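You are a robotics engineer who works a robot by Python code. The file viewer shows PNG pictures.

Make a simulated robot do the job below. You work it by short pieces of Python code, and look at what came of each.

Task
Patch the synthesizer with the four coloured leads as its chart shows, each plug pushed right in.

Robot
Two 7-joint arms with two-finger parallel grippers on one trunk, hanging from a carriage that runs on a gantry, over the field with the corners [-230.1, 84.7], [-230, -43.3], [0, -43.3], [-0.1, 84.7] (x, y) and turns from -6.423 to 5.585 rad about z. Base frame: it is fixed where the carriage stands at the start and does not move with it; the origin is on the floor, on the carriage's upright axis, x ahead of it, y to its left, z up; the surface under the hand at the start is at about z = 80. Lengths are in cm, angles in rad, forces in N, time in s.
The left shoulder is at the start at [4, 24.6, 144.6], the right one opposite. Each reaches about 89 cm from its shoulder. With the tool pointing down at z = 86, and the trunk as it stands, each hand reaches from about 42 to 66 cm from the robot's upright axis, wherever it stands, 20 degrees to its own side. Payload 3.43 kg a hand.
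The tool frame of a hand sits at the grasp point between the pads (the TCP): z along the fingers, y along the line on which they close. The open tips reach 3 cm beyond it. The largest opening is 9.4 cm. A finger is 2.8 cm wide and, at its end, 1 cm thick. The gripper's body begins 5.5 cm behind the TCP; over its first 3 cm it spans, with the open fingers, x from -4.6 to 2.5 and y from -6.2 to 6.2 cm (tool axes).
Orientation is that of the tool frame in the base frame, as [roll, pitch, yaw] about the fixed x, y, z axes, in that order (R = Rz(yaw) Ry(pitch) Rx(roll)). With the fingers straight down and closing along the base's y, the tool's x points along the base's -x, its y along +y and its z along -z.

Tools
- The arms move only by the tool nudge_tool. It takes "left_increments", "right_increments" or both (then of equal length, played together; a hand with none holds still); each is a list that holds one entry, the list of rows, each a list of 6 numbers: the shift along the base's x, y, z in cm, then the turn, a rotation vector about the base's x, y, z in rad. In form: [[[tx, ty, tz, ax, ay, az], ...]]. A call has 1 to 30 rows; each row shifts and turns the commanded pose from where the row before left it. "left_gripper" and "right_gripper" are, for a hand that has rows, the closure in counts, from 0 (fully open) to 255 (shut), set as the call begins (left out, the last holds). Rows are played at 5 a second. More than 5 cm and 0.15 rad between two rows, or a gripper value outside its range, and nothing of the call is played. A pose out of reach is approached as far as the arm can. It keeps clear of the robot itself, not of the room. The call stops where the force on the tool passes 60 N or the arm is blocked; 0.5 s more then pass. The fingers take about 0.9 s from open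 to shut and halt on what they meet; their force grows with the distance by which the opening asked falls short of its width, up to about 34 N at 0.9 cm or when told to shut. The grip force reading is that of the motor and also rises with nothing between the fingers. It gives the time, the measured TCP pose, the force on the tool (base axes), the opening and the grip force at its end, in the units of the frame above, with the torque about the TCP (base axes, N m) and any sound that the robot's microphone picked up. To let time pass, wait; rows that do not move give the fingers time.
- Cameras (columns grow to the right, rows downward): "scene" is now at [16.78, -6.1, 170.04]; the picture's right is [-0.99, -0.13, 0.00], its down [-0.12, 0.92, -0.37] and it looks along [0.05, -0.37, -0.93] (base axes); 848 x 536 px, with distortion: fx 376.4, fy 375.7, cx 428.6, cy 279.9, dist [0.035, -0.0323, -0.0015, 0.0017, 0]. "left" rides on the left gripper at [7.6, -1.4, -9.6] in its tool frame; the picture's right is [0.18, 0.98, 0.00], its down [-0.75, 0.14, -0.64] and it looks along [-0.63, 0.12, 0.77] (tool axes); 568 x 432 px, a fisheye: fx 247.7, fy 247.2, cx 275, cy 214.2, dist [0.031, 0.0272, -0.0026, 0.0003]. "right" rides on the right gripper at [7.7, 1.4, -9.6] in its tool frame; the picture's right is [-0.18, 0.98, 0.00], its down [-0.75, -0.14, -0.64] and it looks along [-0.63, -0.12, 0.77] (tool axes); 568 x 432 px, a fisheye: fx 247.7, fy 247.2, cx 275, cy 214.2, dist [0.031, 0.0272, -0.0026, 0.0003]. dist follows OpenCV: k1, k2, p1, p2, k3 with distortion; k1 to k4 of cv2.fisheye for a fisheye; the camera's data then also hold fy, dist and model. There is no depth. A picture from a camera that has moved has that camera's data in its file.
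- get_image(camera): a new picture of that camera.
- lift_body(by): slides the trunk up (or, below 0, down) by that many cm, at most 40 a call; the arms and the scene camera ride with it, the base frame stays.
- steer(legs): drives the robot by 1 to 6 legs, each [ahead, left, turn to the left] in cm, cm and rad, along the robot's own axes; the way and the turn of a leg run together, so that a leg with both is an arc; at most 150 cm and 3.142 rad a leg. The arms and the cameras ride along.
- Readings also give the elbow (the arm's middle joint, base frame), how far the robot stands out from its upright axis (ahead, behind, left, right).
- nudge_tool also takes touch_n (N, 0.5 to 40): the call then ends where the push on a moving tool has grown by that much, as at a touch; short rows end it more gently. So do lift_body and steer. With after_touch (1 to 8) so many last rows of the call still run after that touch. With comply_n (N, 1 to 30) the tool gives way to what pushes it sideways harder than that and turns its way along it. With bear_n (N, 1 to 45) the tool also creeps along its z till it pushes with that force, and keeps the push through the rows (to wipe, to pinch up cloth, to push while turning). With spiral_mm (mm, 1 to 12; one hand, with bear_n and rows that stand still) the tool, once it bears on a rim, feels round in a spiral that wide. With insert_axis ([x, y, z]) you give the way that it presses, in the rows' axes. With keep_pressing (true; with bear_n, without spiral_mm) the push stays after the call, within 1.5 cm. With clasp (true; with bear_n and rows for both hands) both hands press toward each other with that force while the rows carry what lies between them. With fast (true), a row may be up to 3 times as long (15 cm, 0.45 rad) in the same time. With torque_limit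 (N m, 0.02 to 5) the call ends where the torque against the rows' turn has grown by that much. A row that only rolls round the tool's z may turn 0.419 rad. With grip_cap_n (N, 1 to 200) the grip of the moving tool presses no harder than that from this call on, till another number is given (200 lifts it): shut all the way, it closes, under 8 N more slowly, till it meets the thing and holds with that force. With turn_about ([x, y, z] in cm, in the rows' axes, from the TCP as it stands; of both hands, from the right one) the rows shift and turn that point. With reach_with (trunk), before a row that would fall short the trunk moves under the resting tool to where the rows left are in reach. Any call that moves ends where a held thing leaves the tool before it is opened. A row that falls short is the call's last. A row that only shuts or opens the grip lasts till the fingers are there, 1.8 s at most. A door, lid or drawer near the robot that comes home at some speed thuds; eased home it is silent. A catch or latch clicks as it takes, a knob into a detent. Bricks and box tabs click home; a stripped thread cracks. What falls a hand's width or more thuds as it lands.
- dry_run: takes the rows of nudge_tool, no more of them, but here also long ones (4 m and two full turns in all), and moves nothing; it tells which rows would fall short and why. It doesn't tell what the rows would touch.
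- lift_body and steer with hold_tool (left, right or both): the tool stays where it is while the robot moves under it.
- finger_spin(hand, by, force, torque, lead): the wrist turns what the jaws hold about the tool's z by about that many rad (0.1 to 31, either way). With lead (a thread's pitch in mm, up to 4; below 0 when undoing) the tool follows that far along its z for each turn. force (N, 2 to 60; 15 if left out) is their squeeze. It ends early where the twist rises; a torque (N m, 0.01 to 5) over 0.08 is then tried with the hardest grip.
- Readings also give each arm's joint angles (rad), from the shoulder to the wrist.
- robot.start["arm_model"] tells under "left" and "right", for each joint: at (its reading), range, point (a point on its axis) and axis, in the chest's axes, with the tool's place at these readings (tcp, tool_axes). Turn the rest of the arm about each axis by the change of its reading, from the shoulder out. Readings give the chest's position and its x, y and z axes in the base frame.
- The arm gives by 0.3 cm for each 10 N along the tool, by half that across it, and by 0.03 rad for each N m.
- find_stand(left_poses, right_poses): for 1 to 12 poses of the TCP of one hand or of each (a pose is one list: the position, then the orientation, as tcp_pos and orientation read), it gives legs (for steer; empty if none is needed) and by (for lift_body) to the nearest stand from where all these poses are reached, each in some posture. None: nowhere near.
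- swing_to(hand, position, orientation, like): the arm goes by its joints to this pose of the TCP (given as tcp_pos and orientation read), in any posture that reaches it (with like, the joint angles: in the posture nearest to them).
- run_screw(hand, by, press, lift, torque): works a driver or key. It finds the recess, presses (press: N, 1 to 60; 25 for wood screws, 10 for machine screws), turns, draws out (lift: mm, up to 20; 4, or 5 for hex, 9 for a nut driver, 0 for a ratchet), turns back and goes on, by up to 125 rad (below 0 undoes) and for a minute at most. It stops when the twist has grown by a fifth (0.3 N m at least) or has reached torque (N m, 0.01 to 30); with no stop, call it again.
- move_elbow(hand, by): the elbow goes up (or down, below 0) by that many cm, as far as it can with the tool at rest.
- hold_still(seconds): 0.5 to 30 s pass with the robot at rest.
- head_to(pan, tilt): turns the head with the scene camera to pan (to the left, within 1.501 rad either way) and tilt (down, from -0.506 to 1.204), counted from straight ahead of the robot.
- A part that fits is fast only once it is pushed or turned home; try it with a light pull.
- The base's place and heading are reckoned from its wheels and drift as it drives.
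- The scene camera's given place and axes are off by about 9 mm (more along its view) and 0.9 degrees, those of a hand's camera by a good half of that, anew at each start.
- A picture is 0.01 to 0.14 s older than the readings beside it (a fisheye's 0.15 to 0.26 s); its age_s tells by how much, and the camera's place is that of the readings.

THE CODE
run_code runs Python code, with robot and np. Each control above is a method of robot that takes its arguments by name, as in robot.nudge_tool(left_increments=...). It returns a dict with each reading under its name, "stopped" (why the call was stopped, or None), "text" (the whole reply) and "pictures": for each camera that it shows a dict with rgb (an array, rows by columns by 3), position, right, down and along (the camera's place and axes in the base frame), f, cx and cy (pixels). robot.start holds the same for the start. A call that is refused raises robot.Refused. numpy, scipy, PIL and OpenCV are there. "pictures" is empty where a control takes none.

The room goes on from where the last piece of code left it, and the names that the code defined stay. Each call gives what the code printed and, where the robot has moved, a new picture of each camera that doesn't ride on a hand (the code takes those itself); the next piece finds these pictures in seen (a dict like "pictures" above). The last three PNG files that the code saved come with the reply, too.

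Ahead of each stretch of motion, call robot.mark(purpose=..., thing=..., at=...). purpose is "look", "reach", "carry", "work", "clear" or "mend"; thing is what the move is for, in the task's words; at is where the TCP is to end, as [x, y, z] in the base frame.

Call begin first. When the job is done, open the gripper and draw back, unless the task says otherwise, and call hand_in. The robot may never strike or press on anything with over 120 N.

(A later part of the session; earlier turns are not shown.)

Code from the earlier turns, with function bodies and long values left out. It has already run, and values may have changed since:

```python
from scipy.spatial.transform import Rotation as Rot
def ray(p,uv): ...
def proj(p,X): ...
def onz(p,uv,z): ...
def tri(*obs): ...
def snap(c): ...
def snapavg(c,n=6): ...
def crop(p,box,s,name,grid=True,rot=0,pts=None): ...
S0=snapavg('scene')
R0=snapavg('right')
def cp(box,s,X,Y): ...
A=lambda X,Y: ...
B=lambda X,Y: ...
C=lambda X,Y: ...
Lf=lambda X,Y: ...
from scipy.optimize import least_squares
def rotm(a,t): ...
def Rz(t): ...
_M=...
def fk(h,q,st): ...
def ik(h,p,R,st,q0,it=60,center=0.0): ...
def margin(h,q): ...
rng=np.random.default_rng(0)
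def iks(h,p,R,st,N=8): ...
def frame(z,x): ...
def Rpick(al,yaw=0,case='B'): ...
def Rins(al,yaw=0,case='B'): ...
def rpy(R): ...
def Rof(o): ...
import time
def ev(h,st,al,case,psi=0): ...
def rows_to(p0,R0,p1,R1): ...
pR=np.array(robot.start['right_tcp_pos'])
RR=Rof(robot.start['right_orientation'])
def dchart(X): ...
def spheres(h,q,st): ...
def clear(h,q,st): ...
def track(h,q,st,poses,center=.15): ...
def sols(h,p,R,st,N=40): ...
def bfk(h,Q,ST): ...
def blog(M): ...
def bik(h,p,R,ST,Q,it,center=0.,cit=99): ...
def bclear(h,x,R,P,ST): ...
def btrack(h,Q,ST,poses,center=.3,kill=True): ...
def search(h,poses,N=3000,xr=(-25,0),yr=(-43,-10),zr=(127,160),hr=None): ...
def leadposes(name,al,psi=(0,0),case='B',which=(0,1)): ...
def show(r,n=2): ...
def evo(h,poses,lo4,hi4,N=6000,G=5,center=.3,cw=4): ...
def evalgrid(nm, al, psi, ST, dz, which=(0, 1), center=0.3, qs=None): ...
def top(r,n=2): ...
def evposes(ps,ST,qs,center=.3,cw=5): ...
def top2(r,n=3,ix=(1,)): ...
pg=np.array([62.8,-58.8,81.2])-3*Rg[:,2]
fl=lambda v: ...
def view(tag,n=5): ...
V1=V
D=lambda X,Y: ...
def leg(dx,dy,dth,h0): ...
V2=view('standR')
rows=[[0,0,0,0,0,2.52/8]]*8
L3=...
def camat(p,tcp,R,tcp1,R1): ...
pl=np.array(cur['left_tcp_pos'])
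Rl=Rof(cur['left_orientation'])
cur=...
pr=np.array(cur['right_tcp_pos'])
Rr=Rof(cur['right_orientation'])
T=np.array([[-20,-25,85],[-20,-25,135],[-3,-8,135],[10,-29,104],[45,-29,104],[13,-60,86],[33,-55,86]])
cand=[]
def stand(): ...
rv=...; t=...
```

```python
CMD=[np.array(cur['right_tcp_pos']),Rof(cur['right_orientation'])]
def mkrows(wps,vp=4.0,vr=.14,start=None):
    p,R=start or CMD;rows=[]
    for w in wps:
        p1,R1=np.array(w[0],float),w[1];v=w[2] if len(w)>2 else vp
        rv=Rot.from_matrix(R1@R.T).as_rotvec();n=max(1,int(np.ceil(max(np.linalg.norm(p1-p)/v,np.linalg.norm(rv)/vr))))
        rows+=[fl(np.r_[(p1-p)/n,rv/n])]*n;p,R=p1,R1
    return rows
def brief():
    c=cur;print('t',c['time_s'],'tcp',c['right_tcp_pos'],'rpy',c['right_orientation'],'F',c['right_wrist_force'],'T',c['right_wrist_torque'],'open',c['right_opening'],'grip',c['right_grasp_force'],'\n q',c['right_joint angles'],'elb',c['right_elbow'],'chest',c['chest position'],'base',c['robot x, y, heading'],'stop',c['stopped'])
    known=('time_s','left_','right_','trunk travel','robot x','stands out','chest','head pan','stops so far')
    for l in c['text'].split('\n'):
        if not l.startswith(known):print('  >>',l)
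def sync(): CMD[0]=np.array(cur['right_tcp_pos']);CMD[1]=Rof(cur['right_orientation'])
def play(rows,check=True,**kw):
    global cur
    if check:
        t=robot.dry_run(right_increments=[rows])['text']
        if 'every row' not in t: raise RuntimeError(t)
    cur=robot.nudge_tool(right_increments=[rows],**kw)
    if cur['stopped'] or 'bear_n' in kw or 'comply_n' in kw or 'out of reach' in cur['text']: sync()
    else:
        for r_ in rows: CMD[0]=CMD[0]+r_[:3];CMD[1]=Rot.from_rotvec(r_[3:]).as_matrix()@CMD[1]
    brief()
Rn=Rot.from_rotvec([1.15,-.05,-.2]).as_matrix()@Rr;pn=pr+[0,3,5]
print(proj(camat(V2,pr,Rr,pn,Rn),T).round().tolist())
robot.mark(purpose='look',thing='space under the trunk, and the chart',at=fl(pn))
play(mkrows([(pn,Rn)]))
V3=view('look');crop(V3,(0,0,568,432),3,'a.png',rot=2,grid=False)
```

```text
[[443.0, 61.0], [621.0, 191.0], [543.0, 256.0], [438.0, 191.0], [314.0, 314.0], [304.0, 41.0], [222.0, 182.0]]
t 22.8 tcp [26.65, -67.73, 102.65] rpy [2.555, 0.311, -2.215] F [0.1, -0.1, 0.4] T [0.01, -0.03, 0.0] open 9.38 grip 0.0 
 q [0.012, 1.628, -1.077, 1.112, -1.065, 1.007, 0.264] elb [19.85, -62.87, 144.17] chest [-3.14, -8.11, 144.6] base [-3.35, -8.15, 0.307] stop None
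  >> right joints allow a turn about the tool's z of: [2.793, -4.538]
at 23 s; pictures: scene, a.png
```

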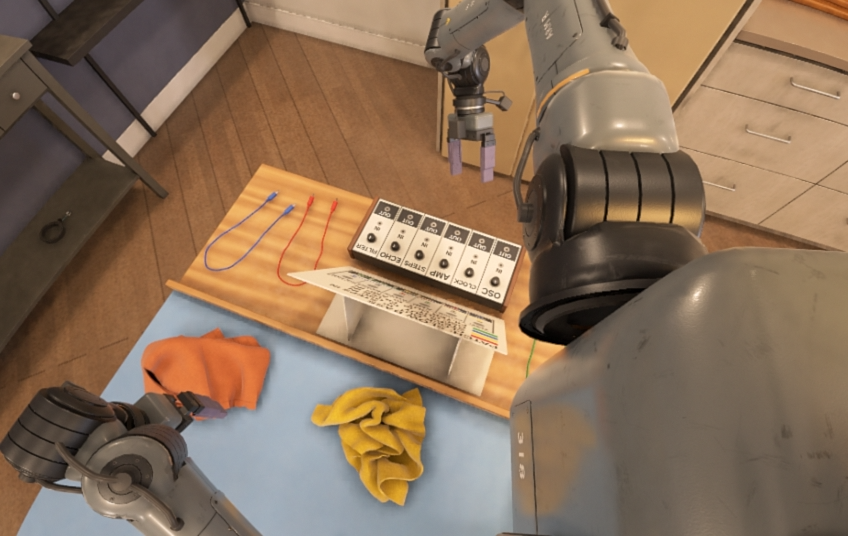

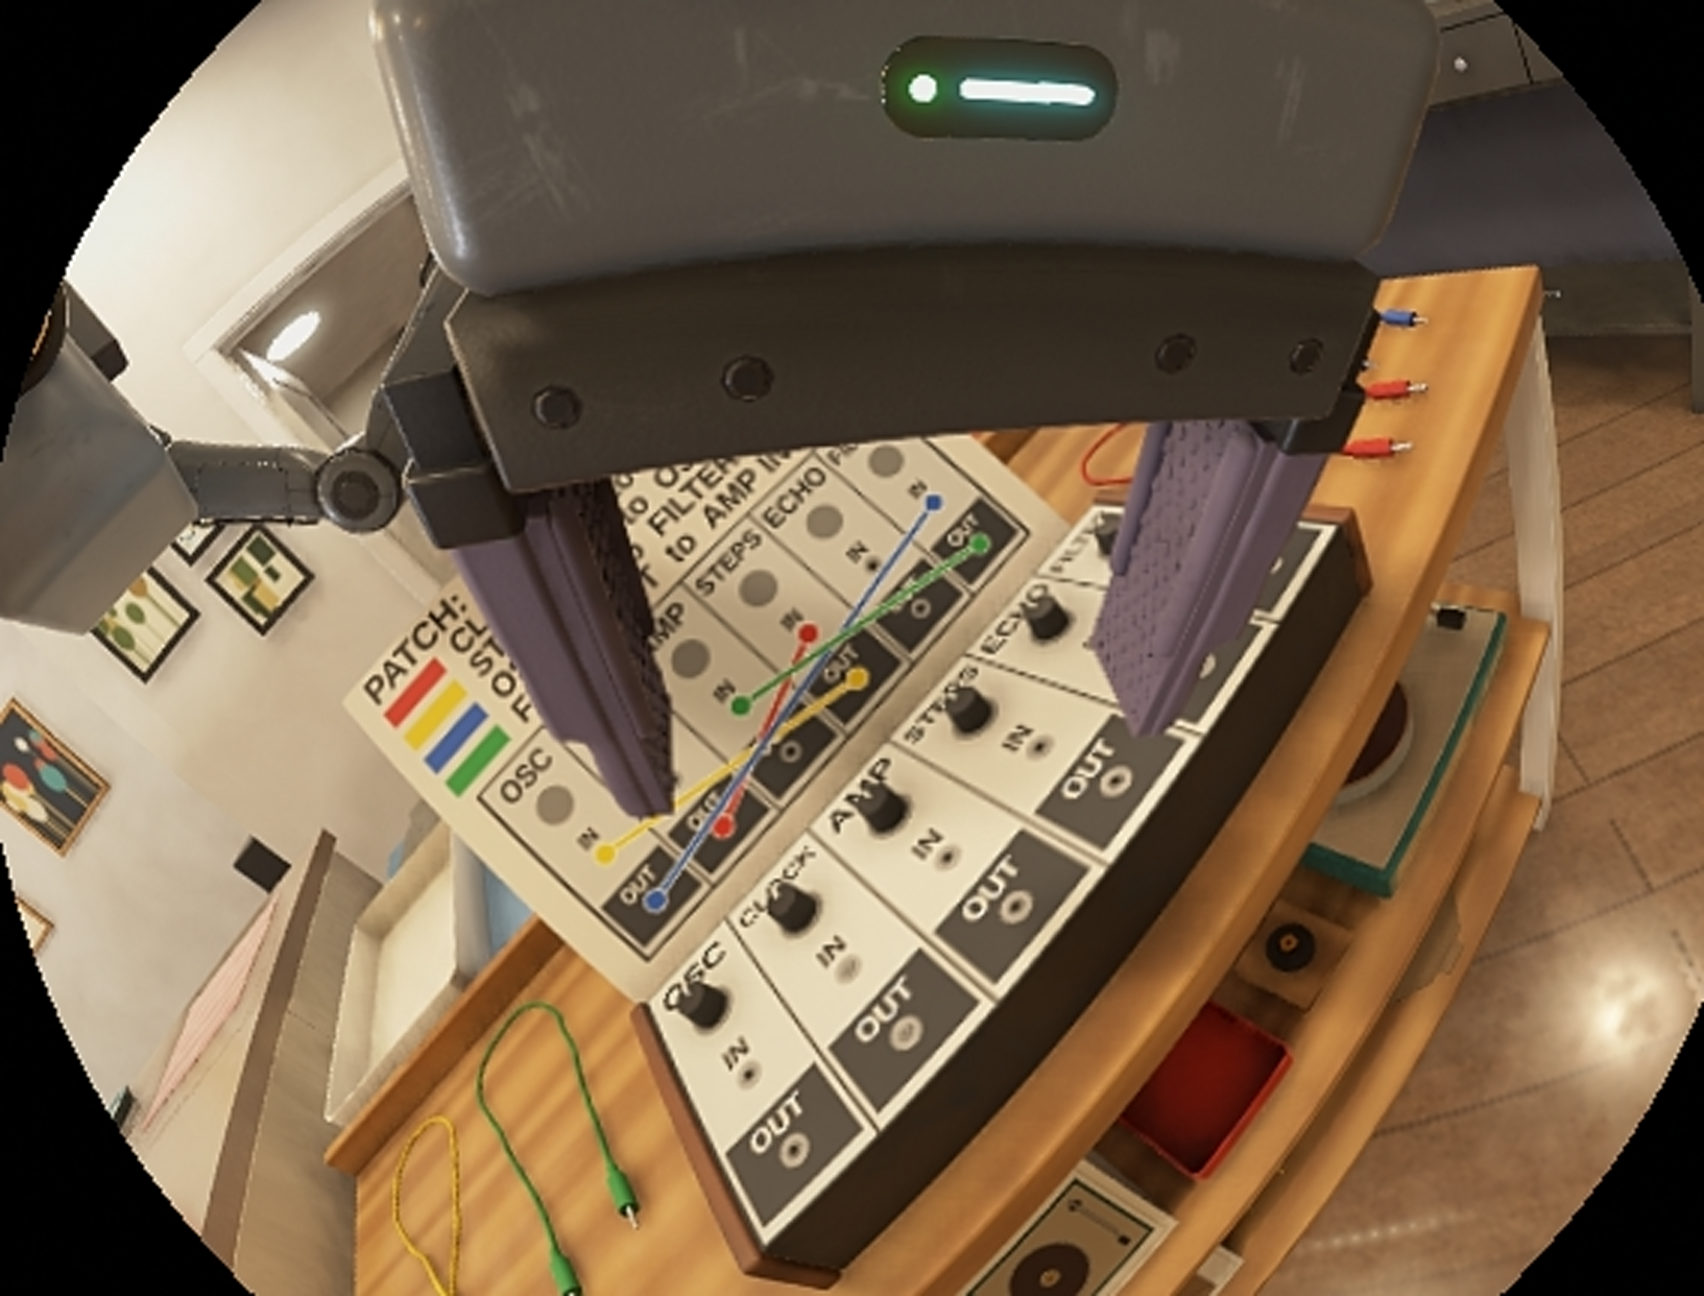

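```python
E=lambda X,Y:cp((0,0),3,1703-X,1295-Y)
print('table back-left',onz(V3,E(357,1175),80))
o,d=ray(V3,E(330,832));print([ (o+d*(x-o[0])/d[0]).round() for x in(-30,-35,-40,-45)])
robot.mark(purpose='reach',thing='red lead, first plug',at=fl(pg))
b=cur['robot x, y, heading'];lg=leg(-.6-b[0],-28-b[1],1.0-b[2],b[2]);print(lg)
cur=robot.steer(legs=[lg],touch_n=8);sync();brief()
```

```text
table back-left [-32.187 -20.268  80.   ]
[array([-30.,  40.,  93.]), array([-35.,  51.,  92.]), array([-40.,  62.,  90.]), array([-45.,  73.,  89.])]
[-10.085396779348388, -17.78580632573268, 0.6930000000000001]
t 24.9 tcp [26.72, -67.81, 102.48] rpy [2.557, 0.31, -2.211] F [-1.0, -0.2, -0.1] T [0.0, -0.01, -0.01] open 9.38 grip 0.0 
 q [0.012, 1.628, -1.075, 1.112, -1.068, 1.004, 0.264] elb [19.65, -62.48, 143.97] chest [-3.14, -8.26, 144.6] base [-3.31, -8.47, 0.308] stop stopped in leg 1: the robot was blocked (the scanner: something stands in the base's way); the commanded pose is now the measured one
  >> stopped in leg 1: the robot was blocked (the scanner: something stands in the base's way); the commanded pose is now the measured one
at 25 s; pictures: scene
```

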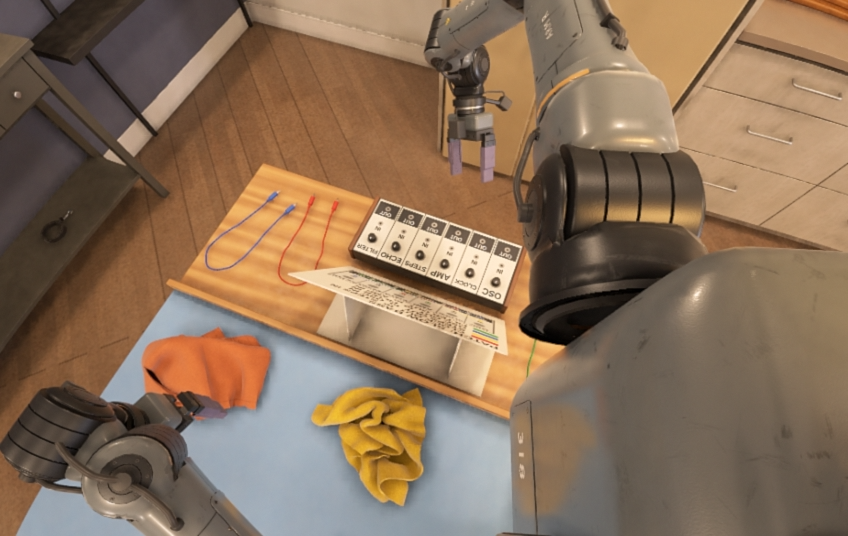

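```python
stn=stand()
qa=np.array([0.138,1.548,-1.065,1.578,-1.213,-0.459,1.004]);qb=np.array([0.012,1.628,-1.077,1.112,-1.065,1.007,0.264])
xa,Ra,_,_=fk('right',qa,stn);xb,Rb,_,_=fk('right',qb,stn);print(xa,xb)
for c in [0,.05,.15,.3]:
    print(c,btrack('right',qa[None],stn[None],[(xa,Ra),(xb,Rb)],c)[4][-1])
def segd(p,a,b):
    t=np.clip(((p-a)*(b-a)).sum(-1)/((b-a)**2).sum(-1),0,1);return np.linalg.norm(p-a-t[...,None]*(b-a),axis=-1)
x,R,P,_=fk('left',[0.588,-0.29,-0.59,1.356,0.269,-2.009,0.356],stn)
print('cam-forearm at block',segd(x+R@[7.6,-1.4,-10.5],P[3],P[4]))
_bc=bclear
def bclear(h,x,R,P,ST):
    c=_bc(h,x,R,P,ST)
    d=segd(x+R@np.array([7.7,1.4 if h=='right' else -1.4,-10.5]),P[:,3],P[:,4])-CF
    c[:,2]=np.minimum(c[:,2],d*2);return c
CF=float(segd(x+R@[7.6,-1.4,-10.5],P[3],P[4]))
LEAD={'red':([(63,-58.8,.15),(69.8,-57.8,.16)],[(33.5,-55.5),(20,-60.3)]),'yellow':([(-14.2,-51.4,.35),(-17,-51.2,-.15)],[(13.2,-55.5),(33.5,-60.3)]),'blue':([(74.1,-53,-.23),(69,-52,1.2)],[(13.2,-60.3),(47,-55.5)]),'green':([(0.2,-49.7,.06),(-6,-51.4,.15)],[(26.7,-55.5),(47,-60.3)])}
t0=time.time();EV={}
for nm,wh in [('red',(0,1)),('yellow',(0,1)),('green',(0,1))]:
  for h in ['right']:
    for ad in [40,55]:
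      for psi in [.8,0,-.7,-1.4]:
        r=evo(h,leadposes(nm,np.radians(ad),(psi,psi),'B',wh),[0 if nm=='red' else -25,-6.5,118,-.8],[0,0,160,1.8],N=5000,cw=2 if nm=='green' else 4);EV[nm,wh,h,ad,psi]=r
        print(nm,wh,h,ad,psi);show(r,2)
print(time.time()-t0)
```

```text
[ 26.784 -70.846  97.455] [ 26.783 -67.77  102.493]
0 [[-0.01   1.63  -1.06   1.115 -1.056  1.01   0.271]]
0.05 [[-0.019  1.632 -1.054  1.117 -1.052  1.011  0.274]]
0.15 [[-0.036  1.634 -1.04   1.12  -1.044  1.014  0.28 ]]
0.3 [[-0.062  1.637 -1.022  1.124 -1.03   1.018  0.29 ]]
cam-forearm at block 6.5419018857839175
red (0, 1) right 40 0.8
     0.61 [  0.   -1.7 118.    0.6] 0.26 [ 5.  7. 22.] 0.15 [-0.4  1.9 -0.6  1.5 -0.9 -0.2  0.5] [-0.1  1.9 -1.6  1.3 -0.4  1.4 -0.6]
     0.49 [  0.   -6.5 118.6   0.6] 0.26 [ 2.  7. 22.] 0.17 [1.7 0.4 2.2 1.6 0.2 0.1 1.5] [2.5 1.2 1.6 1.4 1.  1.3 0.4]
red (0, 1) right 40 0
     0.35 [  0.   -4.9 130.3   0.3] 0.15 [ 7.  7. 17.] 0.09 [ 1.2  1.  -1.9  0.9 -1.1 -0.5  0.3] [ 1.2  1.7 -2.2  1.3 -0.6  1.2 -0. ]
     0.27 [  0.   -6.5 122.1   0.1] 0.18 [ 1.  7. 20.] 0.24 [ 1.5 -0.1  2.2  1.2  0.3  0.4  1.8] [2.3 1.1 2.4 1.5 1.  1.1 1.2]
red (0, 1) right 40 -0.7
     0.39 [  0.    0.  127.3   0.3] 0.16 [ 5.  7. 16.] 0.1 [ 1.2  1.1 -1.9  0.9 -1.1 -0.5  0.1] [ 1.6  2.2 -2.2  1.5 -0.6  0.9  0.4]
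     0.28 [  0.   -6.5 122.3   0. ] 0.11 [ 2.  7. 18.] 0.12 [ 1.5 -0.2  2.1  1.1  0.4  0.5  1.9] [2.3 1.  2.3 1.8 1.  0.5 1.4]
red (0, 1) right 40 -1.4
     0.39 [  0.   -6.5 138.3   0.4] 0.16 [9. 7. 9.] 0.1 [ 0.3  0.9 -0.4  0.9 -0.7 -1.1 -0.6] [-0.8 -0.   1.2  1.7 -1.  -0.   0.3]
     0.28 [  0.   -3.1 132.3   0.3] 0.11 [ 8.  7. 11.] 0.14 [ 0.6  1.  -0.8  0.9 -1.  -1.  -0.3] [ 0.2  1.7 -2.2  1.8  1.2 -0.1  1.5]
red (0, 1) right 55 0.8
     0.71 [  0.   -4.5 136.8   0.7] 0.3 [ 6.  4. 12.] 0.18 [-0.   1.2 -0.7  0.9 -0.9 -0.9  0.1] [-0.3  1.6 -1.7  1.3  0.5  0.9  0.1]
     0.56 [  0.   -0.9 132.7   0.4] 0.22 [ 4.  4. 11.] 0.14 [ 0.8  1.  -1.5  0.8 -1.  -0.9  0.1] [ 0.4  1.6 -1.4  1.2 -1.   0.9 -0.9]
red (0, 1) right 55 0
     0.47 [  0.    0.  130.4   0.4] 0.19 [ 3.  4. 12.] 0.12 [ 1.   1.  -1.7  0.8 -1.1 -0.8  0.2] [ 1.1  1.9 -2.1  1.4 -0.7  0.9 -0. ]
     -0.19 [  0.   -6.5 118.    0.5] 0.0 [-1.  4. 21.] 0.2 [ 1.3 -0.   1.9  1.6  0.4  0.1  2. ] [2.7 1.1 1.4 1.7 1.2 0.8 1. ]
red (0, 1) right 55 -0.7
     0.35 [  0.    0.  129.4   0.3] 0.14 [ 2.  4. 13.] 0.1 [ 1.1  0.9 -1.9  0.8 -1.1 -0.7  0.3] [ 1.4  2.2 -2.2  1.6 -0.5  0.6  0.6]
     -0.48 [  0.   -5.8 118.5   0.4] 0.0 [-2.  4. 18.] 0.31 [ 1.2 -0.2  1.7  1.5  0.6  0.2  2.2] [2.6 1.  1.5 2.  1.2 0.4 1.4]
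red (0, 1) right 55 -1.4
     0.35 [  0.   -6.5 140.8   0.7] 0.14 [4. 4. 8.] 0.09 [-0.   0.9 -0.4  0.9 -0.5 -1.2 -0.5] [-0.8 -0.1  1.4  1.6 -1.1 -0.2  0.3]
     0.21 [  0.   -4.5 135.3   0.5] 0.09 [5. 4. 9.] 0.15 [ 0.5  1.  -0.9  0.9 -0.9 -1.1 -0.1] [-0.   1.7 -2.   1.8  1.1 -0.2  1.7]
yellow (0, 1) right 40 0.8
yellow (0, 1) right 40 0
yellow (0, 1) right 40 -0.7
     0.36 [  0.   -6.5 151.2  -0.1] 0.14 [14.  7.  9.] 0.12 [-0.8  0.6 -1.   1.2  1.1 -0.5 -1.4] [-0.3  1.2 -1.1  1.1  0.3  0.8  0.6]
yellow (0, 1) right 40 -1.4
     0.76 [ -0.3  -1.9 154.1  -0.3] 0.32 [12.  7. 11.] 0.19 [-0.5  0.8 -1.3  1.2  1.  -0.6 -1.3] [-0.2  1.  -1.   1.1  0.4  0.5  1. ]
     0.57 [-25.   -6.5 146.2  -0.1] 0.24 [12.  7.  3.] 0.14 [-0.8  0.4 -0.4  1.7  0.9 -0.7 -2.2] [-0.2  0.2  0.7  1.4 -0.9 -0.3 -0. ]
yellow (0, 1) right 55 0.8
yellow (0, 1) right 55 0
yellow (0, 1) right 55 -0.7
     0.57 [ -4.1  -6.5 156.5   0.2] 0.31 [11.  4.  2.] 0.15 [-0.4  0.3 -1.8  0.6  0.5 -1.3 -0. ] [-0.2  1.  -1.7  0.9  0.9  0.4  1.2]
     0.24 [  0.   -6.5 142.4  -0.7] 0.14 [2. 4. 1.] 0.06 [-0.7  0.7 -0.7  1.7  1.  -0.3 -2.2] [ 0.5  0.8 -0.8  1.3 -1.2  0.1  0. ]
yellow (0, 1) right 55 -1.4
     0.91 [-11.4  -5.8 157.1   0.4] 0.37 [8. 4. 5.] 0.23 [-0.3  0.4 -1.8  0.7  0.1 -1.4  0.3] [-0.3  1.  -1.7  1.1  1.  -0.2  1.7]
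     0.63 [-15.5  -4.2 153.1  -0.1] 0.25 [11.  4.  3.] 0.16 [-0.7  0.1 -0.2  1.1  1.  -0.1 -2. ] [-0.3  0.2  0.7  1.3 -0.9 -0.4 -0.1]
green (0, 1) right 40 0.8
green (0, 1) right 40 0
green (0, 1) right 40 -0.7
green (0, 1) right 40 -1.4
     0.68 [  0.   -6.2 155.5   0.2] 0.33 [2. 7. 7.] 0.17 [-0.   0.8 -1.8  1.4 -0.2 -1.3  0.5] [-0.1  0.9 -1.6  0.9  1.1 -0.   1.6]
     0.46 [ -0.4  -6.5 148.9  -0.3] 0.18 [ 2.  7. 10.] 0.14 [-0.7  0.2 -0.3  1.6  1.  -0.6 -2.2] [-0.2  0.2  0.6  1.3 -1.  -0.3 -0.2]
green (0, 1) right 55 0.8
green (0, 1) right 55 0
green (0, 1) right 55 -0.7
     0.49 [  0.   -6.5 152.1   0.4] 0.27 [1. 4. 1.] 0.13 [-0.4  0.6 -1.4  1.3  0.3 -1.5  0. ] [-0.4  1.2 -1.4  1.1  0.8  0.4  1.1]
     0.18 [ -6.6  -2.7 144.7   0.6] 0.07 [1. 4. 2.] 0.06 [ 2.5  2.3  2.   1.6  0.3 -1.5  0.1] [2.2 1.9 2.  1.  1.1 0.4 1.5]
green (0, 1) right 55 -1.4
     0.49 [  0.    0.  151.8   0.1] 0.33 [1. 4. 3.] 0.12 [-0.2  0.8 -1.6  1.3  0.5 -1.5 -0.3] [-0.5  1.2 -1.   1.3  0.5  0.1  1.4]
     0.48 [ -3.3  -6.5 156.3   0.2] 0.19 [1. 4. 8.] 0.15 [-0.5 -0.1 -0.1  0.9  1.1 -0.3 -1.8] [-0.4  0.1  0.9  1.2 -0.9 -0.3 -0.2]
42.43680262565613
at 25 s; pictures: none, as the robot has not moved
```

```python
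def tool2w(p,X): return p['tcp']+np.atleast_2d(np.array(X,float))@p['R'].T
ft=[[sx*1.4,sy*y,3] for sx in(1,-1) for sy in(1,-1) for y in(4.7,5.7)]
crop(V1,(130,140,410,300),5,'a.png',pts=proj(V1,tool2w(V1,ft)))
R0['tcp']=pR;R0['R']=RR
for p in [R0,V1,V2,V3]: print(p['R'].T@(p['position']-p['tcp']),p['R'].T@p['right'],p['R'].T@p['along'])
MOD=['OSC','CLOCK','AMP','STEPS','ECHO','FILTER']
J0=np.array([[13.2+6.7*i,y,85.7] for i in range(6) for y in(-55.5,-60.2)])
crop(V3,(120,0,380,290),5,'b.png',pts=proj(V3,J0))
crop(R0,(80,0,260,210),7,'c.png',pts=proj(R0,J0))
```

```text
[ 7.659  1.47  -9.719] [-0.185  0.983  0.001] [-0.631 -0.12   0.766]
[ 7.608  1.317 -9.888] [-0.185  0.983 -0.001] [-0.63  -0.118  0.767]
[ 7.677  1.487 -9.702] [-0.183  0.983  0.001] [-0.632 -0.119  0.766]
[ 7.78   1.446 -9.596] [-0.183  0.983  0.001] [-0.632 -0.119  0.766]
at 25 s; pictures: a.png, b.png, c.png
```

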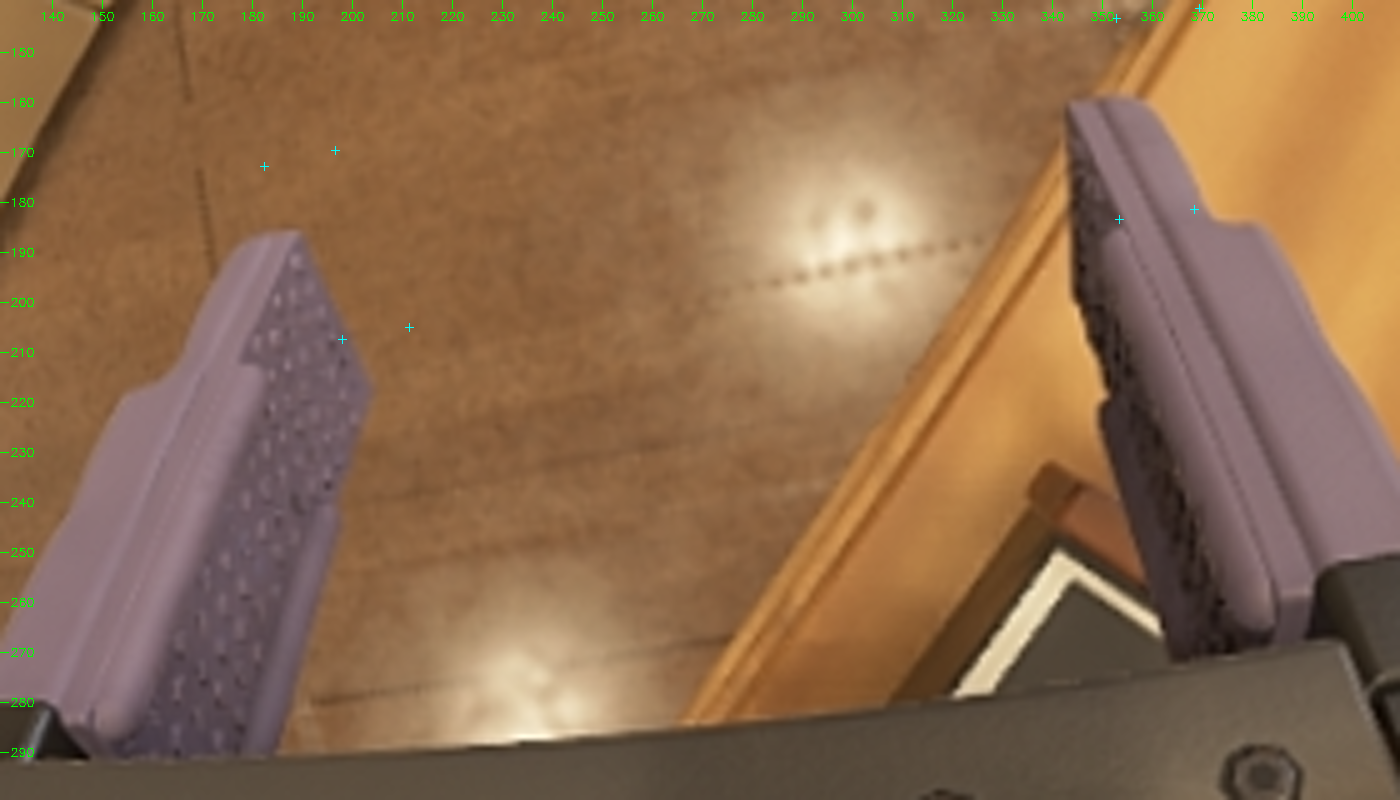

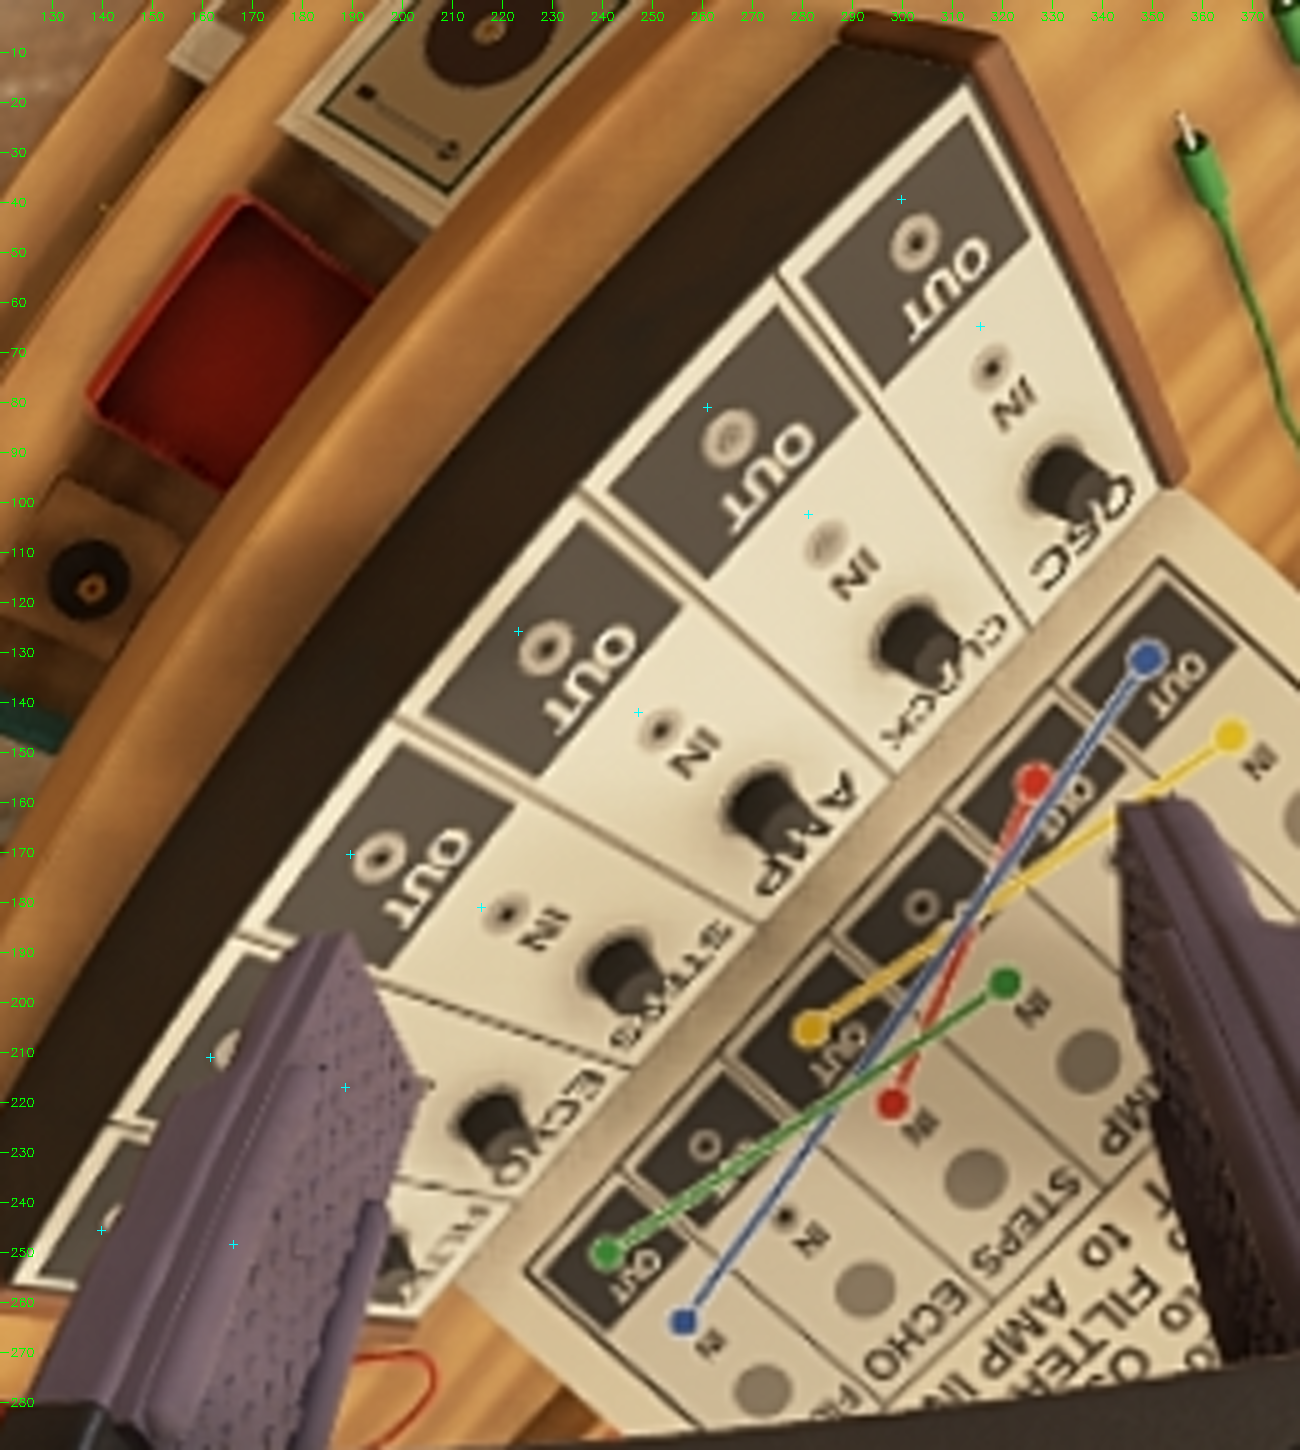

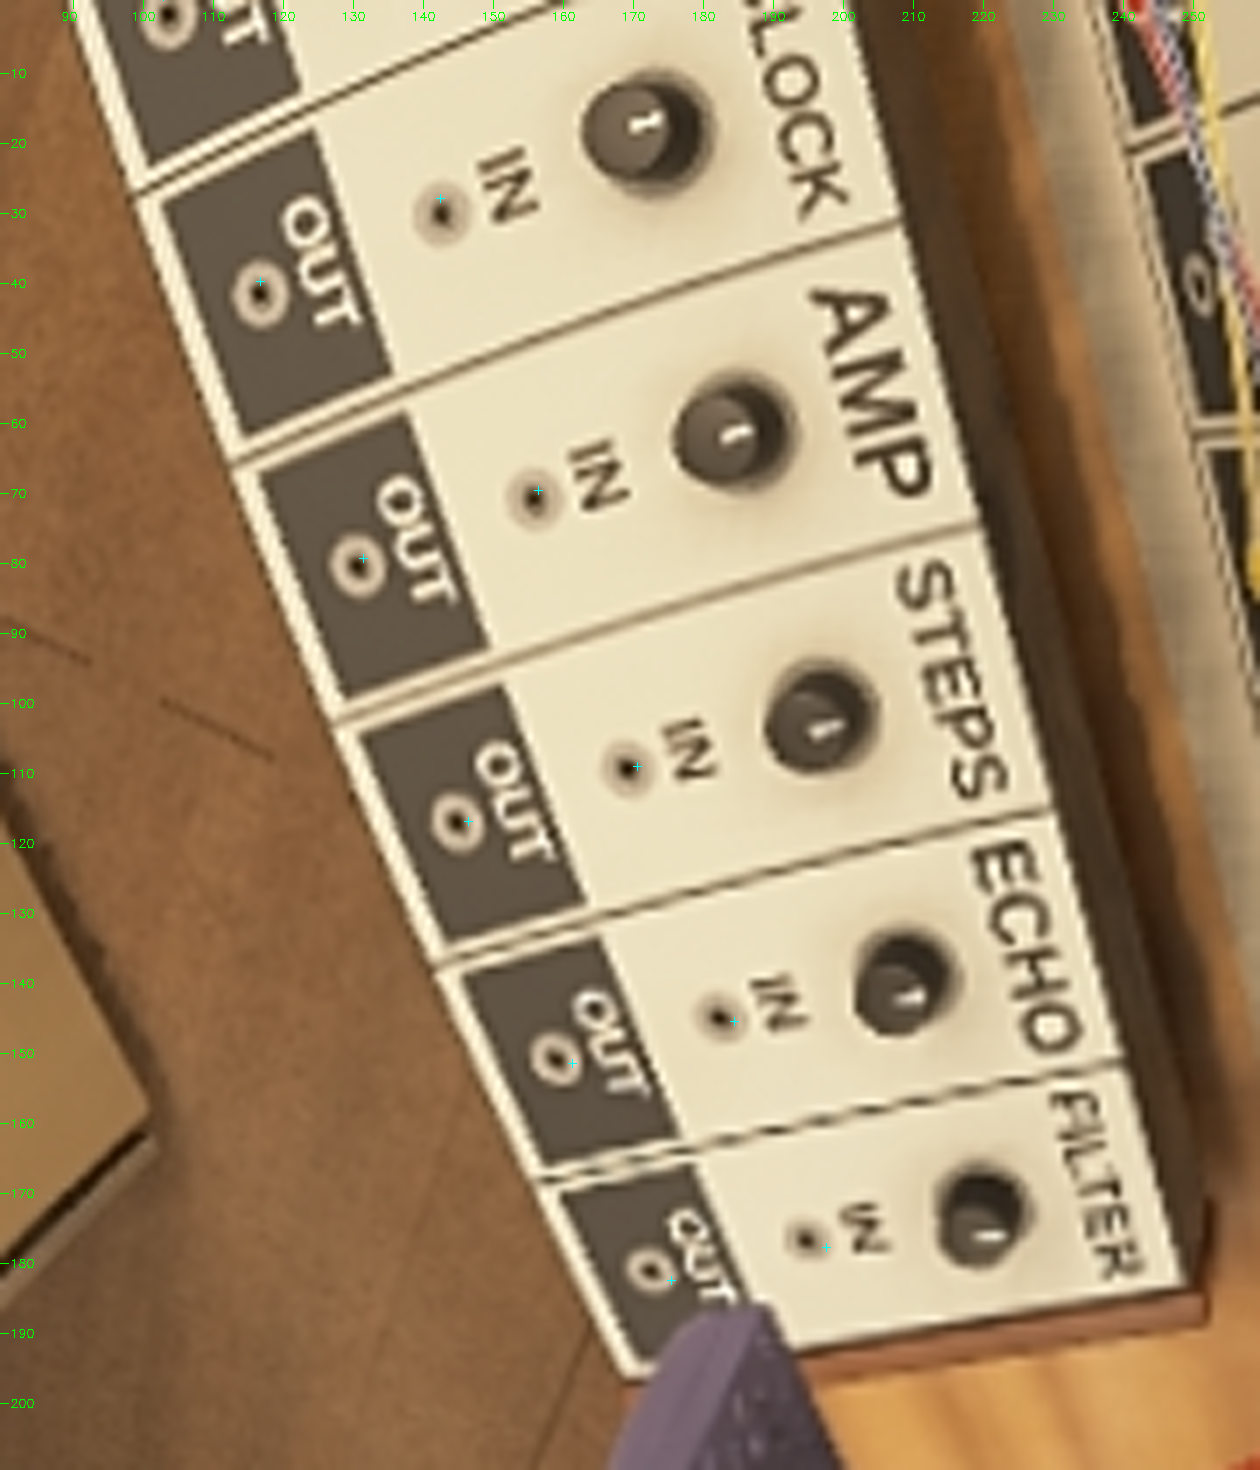

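```python
F=lambda X,Y:cp((120,0),5,X,Y);G=lambda X,Y:cp((80,0),7,X,Y)
OBS=[]  # (view, key, uv, sigma)
def add(p,f,d,s=.4):
    for k,v in d.items(): OBS.append((p,k,np.array(f(*v)),s))
add(R0,G,{('J',0,1):(168,16),('J',1,0):(441,214),('J',1,1):(260,294),('J',2,0):(535,498),('J',2,1):(357,566),('J',3,0):(627,768),('J',3,1):(457,823),('J',4,0):(720,1017),('J',4,1):(556,1059),('J',5,0):(806,1239),('J',5,1):(650,1270)})
add(V3,F,{('J',0,1):(915,242),('J',0,0):(991,368),('J',1,1):(729,438),('J',1,0):(827,545),('J',2,1):(547,648),('J',2,0):(661,730),('J',3,1):(380,857),('J',3,0):(507,914)})
add(V2,D,{('J',0,1):(1125,535),('J',0,0):(1176,619)},.6)
add(S0,B,{('J',0,1):(781,253),('J',0,0):(769,350),('J',1,1):(627,236),('J',1,0):(614,332),('J',2,1):(476,218),('J',2,0):(460,314),('J',3,1):(326,200),('J',3,0):(307,296),('J',4,1):(176,182),('J',4,0):(154,278)},.3)
add(V3,F,{'cFL':(966,84),'cBL':(1160,487),'cFR':(14,1281),'cBR':(415,1313),'dGi':(1004,983),'dRi':(892,1104),'dYo':(810,1029),'dGo':(607,1251),'dBi':(684,1322),'dBo':(1147,658),'dYi':(1231,735),'dRo':(1035,780),'g1tip':(1180,114),'m12b':(895,774),'m23b':(759,922),'m34b':(632,1069),'m12f':(579,485),'m23f':(392,716)},.7)
add(R0,G,{'cFR':(626,1378),'cBR':(1188,1284),'m12b':(900,219),'m23b':(976,522),'m34b':(1051,808),'m12f':(233,465),'m23f':(334,724)},.7)
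add(R0,C,{'dGi':(781,149),'dRi':(817,333),'dYo':(762,327),'dGo':(827,616),'dBi':(877,649),'b2tip':(669,1073)},.8)
add(V1,D,{'cFL':(856,624),'cBL':(1133,813),'dBo':(1156,925),'dYi':(1218,981),'g1tip':(1098,560),'g2tip':(1126,447),'frL':(509,156),'frR':(293,521)},.8)
add(V2,D,{'cFL':(1144,447),'cBL':(1298,717),'dBo':(1291,845),'dRo':(1205,925),'dGi':(1157,1067),'g1tip':(1288,499),'g2tip':(1323,418),'frL':(699,63),'frR':(373,336)},.8)
add(V3,E,{'b2tip':(1428,320)},.8)
add(S0,B,{'cFL':(862,214),'cBL':(828,567),'g1tip':(1047,497),'g2tip':(1183,481)},.7)
add(S0,A,{'b2tip':(457,194),'cBR':(1015,447)},.7)
def corr(p,m,db=None):
    q=dict(p);M=np.stack([p['right'],p['down'],p['along']],1)
    pos=p['position']+M@m[:3];M=M@Rot.from_rotvec(m[3:]).as_matrix()
    if db is not None: pos=Rz(db[2])@pos+[db[0],db[1],0];M=Rz(db[2])@M
    q['position']=pos;q['right'],q['down'],q['along']=M.T;return q
def jack(s,i,j): return np.r_[s[:3]]+Rz(s[3])@[(i-2.5)*s[4],-j*s[5],0]
free=sorted({k for _,k,_,_ in OBS if isinstance(k,str)})
X0={k:tri(*[(p,uv) for p,kk,uv,_ in OBS if kk==k])[0] for k in free}
def unpack(x): return x[:6],x[6:12],x[12:15],x[15:21],dict(zip(free,x[21:].reshape(-1,3)))
def resid(x,det=False):
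    m,ms,db,s,X=unpack(x);out=[];cs={}
    for p,k,uv,sg in OBS:
        if id(p) not in cs: cs[id(p)]=corr(p,ms if p['model']!='fisheye' else m,db if (p is V2 or p is V3) else None)
        e=proj(cs[id(p)],X[k] if isinstance(k,str) else jack(s,*k[1:]))-uv;out.append(e/sg)
        if det and np.abs(e).max()>.8:print(p.get('tag'),k,e)
    return np.r_[np.concatenate(out),m[:3]/.5,m[3:]/.008,ms[:3]/.9,ms[3:]/.015,db[:2]/.15,db[2]/.003]
x0=np.r_[np.zeros(15),30,-55.5,85.7,0,6.6,4.7,np.concatenate([X0[k] for k in free])]
sol=least_squares(resid,x0,loss='soft_l1');m,ms,db,SY,X=unpack(sol.x);resid(sol.x,True)
sd=np.sqrt(np.diag(np.linalg.inv(sol.jac.T@sol.jac)))
print('cost',sol.cost,'\nm',m,sd[:6],'\nms',ms,'\ndb',db,'\nsynth',SY,sd[15:21])
for k in free:print(k,X[k])
MC=m.copy();MS=ms.copy()
NOMR=np.mean([p['R'].T@np.stack([p['right'],p['down'],p['along']],1) for p in[R0,V1,V2,V3]],0);u_,_,v_=np.linalg.svd(NOMR);NOMR=u_@v_;NOMP=np.array([7.68,1.43,-9.64])
TC0=dict(V1);TC0.update(position=NOMP,right=NOMR[:,0],down=NOMR[:,1],along=NOMR[:,2]);TC=corr(TC0,MC)
print(TC['position'])
H_=lambda X,Y:cp((130,140),5,X,Y)
for uv,y in [((300,231),-4.7),((374,388),-4.7),((1066,102),4.7),((1073,292),4.7)]:
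    o,d=ray(TC,H_(*uv));print(o+d*(y-o[1])/d[1], o+d*(3-o[2])/d[2])
```

```text
standR cBL [-0.092  0.861]
cost 10.202055920767686 
m [ 0.531 -0.508 -1.071  0.002 -0.001 -0.003] [0.185 0.135 0.096 0.003 0.003 0.002] 
ms [ 0.16  -0.081  0.923 -0.     0.004  0.005] 
db [-0.11  -0.03   0.003] 
synth [ 28.997 -55.134  86.051  -0.011   6.558   4.803] [0.174 0.126 0.105 0.003 0.02  0.032]
b2tip [ 78.837 -57.674  80.856]
cBL [  9.358 -45.366  86.071]
cBR [ 48.829 -45.84   85.833]
cFL [  9.283 -61.99   86.074]
cFR [ 48.52  -62.437  85.938]
dBi [ 43.535 -37.882  90.42 ]
dBo [ 13.221 -40.2    86.982]
dGi [ 25.337 -37.907  90.37 ]
dGo [ 43.557 -39.808  86.745]
dRi [ 31.413 -37.919  90.475]
dRo [ 19.284 -40.388  87.111]
dYi [ 13.237 -38.503  90.691]
dYo [ 31.406 -39.948  86.902]
frL [ -32.47  -158.949   -3.719]
frR [  60.271 -151.072    5.215]
g1tip [ -0.08  -51.995  81.405]
g2tip [ -5.955 -53.56   81.275]
m12b [ 22.488 -45.577  86.075]
m12f [ 22.28  -62.128  85.926]
m23b [ 29.068 -45.7    86.017]
m23f [ 28.946 -62.19   85.93 ]
m34b [ 35.709 -45.771  86.09 ]
[  8.641   2.15  -10.134]
[ 1.522 -4.7    2.542] [ 1.264 -4.948  3.   ]
[-1.185 -4.7    2.6  ] [-1.493 -4.915  3.   ]
[1.864 4.7   2.037] [1.328 4.902 3.   ]
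[-0.728  4.7    1.922] [-1.566  4.928  3.   ]
at 25 s; pictures: none, as the robot has not moved
```

```python
CH0=np.array([7.0,-44.0,80.3]);CHv=np.array([0,16.,27.5]);CHl=np.linalg.norm(CHv);CHv/=CHl;CHw=43.2
JX=lambda nm,j:jack(SY,MOD.index(nm),j)
def btrack(h,Q,ST,poses,center=.05,kill=True):
    N=len(Q);idx=np.arange(N);mm=np.full(N,9.);cc=np.full((N,3),99.);sv=np.full(N,9.);lo,hi=_M[h]['rg'].T
    poses=[(w[0],w[1],w[2] if len(w)>2 else 0) for w in poses]
    x,R,d0=poses[0];H=[Q.copy()];Q=Q.copy();ok=np.ones(N,bool)
    for p1,R1,d1 in poses[1:]:
        rv=Rot.from_matrix(R1@R.T).as_rotvec();n=int(max(np.linalg.norm(p1-x)/6,np.linalg.norm(rv)/.2))+1
        for i in range(1,n+1):
            if len(idx)==0: break
            S=ST[idx]+[0,0,d0+(d1-d0)*i/n,0]
            q,e,(xx,Rc,P,J)=bik(h,x+(p1-x)*i/n,Rot.from_rotvec(rv*i/n).as_matrix()@R,S,Q[idx],4,center,2)
            Q[idx]=q;mm[idx]=np.minimum(mm[idx],np.minimum(q-lo,hi-q).min(1));cc[idx]=np.minimum(cc[idx],bclear(h,xx,Rc,P,S))
            sv[idx]=np.minimum(sv[idx],np.sqrt(np.abs(np.linalg.eigvalsh(J@J.transpose(0,2,1))[:,0])))
            bad=e>.01;ok[idx[bad]]=False
            if kill: idx=idx[~bad]
        H.append(Q.copy());x,R,d0=p1,R1,d1
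    return ok,mm,cc,sv,np.array(H)
def plugposes(pk,j,al,psi,dz=0,case='B'):
    R=Rpick(al,pk[2],case);p=np.r_[pk[:2],81.6]-3*R[:,2];ps=[(p+[0,0,4],R,0),(p,R,0),(p+[0,0,max(8,dz)],R,dz)]
    R=Rins(al,psi,case);p=j+[0,0,1.3]-3*R[:,2];ps+=[(p+[0,0,6],R,dz),(p,R,dz),(p+[0,0,7],R,dz)]
    return ps
LEAD={'red':([(61.8,-58.3,.15),(68.6,-57.5,.16)],[JX('STEPS',0),JX('CLOCK',1)]),'yellow':([(-14.2,-51.4,.35),(-17,-51.2,-.15)],[JX('OSC',0),JX('STEPS',1)]),'blue':([(72.8,-53,-.23),(79.5,-55,-.23)],[JX('OSC',1),JX('FILTER',0)]),'green':([(0,-49.5,.06),(-6.2,-51.2,.15)],[JX('AMP',0),JX('FILTER',1)])}
t0=time.time();EV={}
for nm,i,j in [('blue',0,0),('blue',0,1),('blue',1,1)]:
  for ad in [45,55]:
    for psi in [1.3,.8,.3]:
      for dz in [0,8]:
        r=evo('right',plugposes(LEAD[nm][0][i],LEAD[nm][1][j],np.radians(ad),psi,dz),[-.3,-6.5,112,-.3],[-.3,0,150,1.8],N=4000,G=4,center=.05);EV[nm,i,j,ad,psi,dz]=r
        print(nm,i,j,ad,psi,dz);show(r,1)
print(time.time()-t0)
```

```text
Traceback (most recent call last):
  File "code31", line 30, in <module>
    r=evo('right',plugposes(LEAD[nm][0][i],LEAD[nm][1][j],np.radians(ad),psi,dz),[-.3,-6.5,112,-.3],[-.3,0,150,1.8],N=4000,G=4,center=.05);EV[nm,i,j,ad,psi,dz]=r
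  File "code13", line 6, in evo
    Q,e,_=bik(h,*poses[0],ST,Q,it,.3,it-6);k=e<.005;Q,ST=Q[k],ST[k]
          ~~~^^^^^^^^^^^^^^^^^^^^^^^^^^^^^
TypeError: bik() takes from 6 to 8 positional arguments but 9 were given
at 25 s; pictures: none, as the robot has not moved
```

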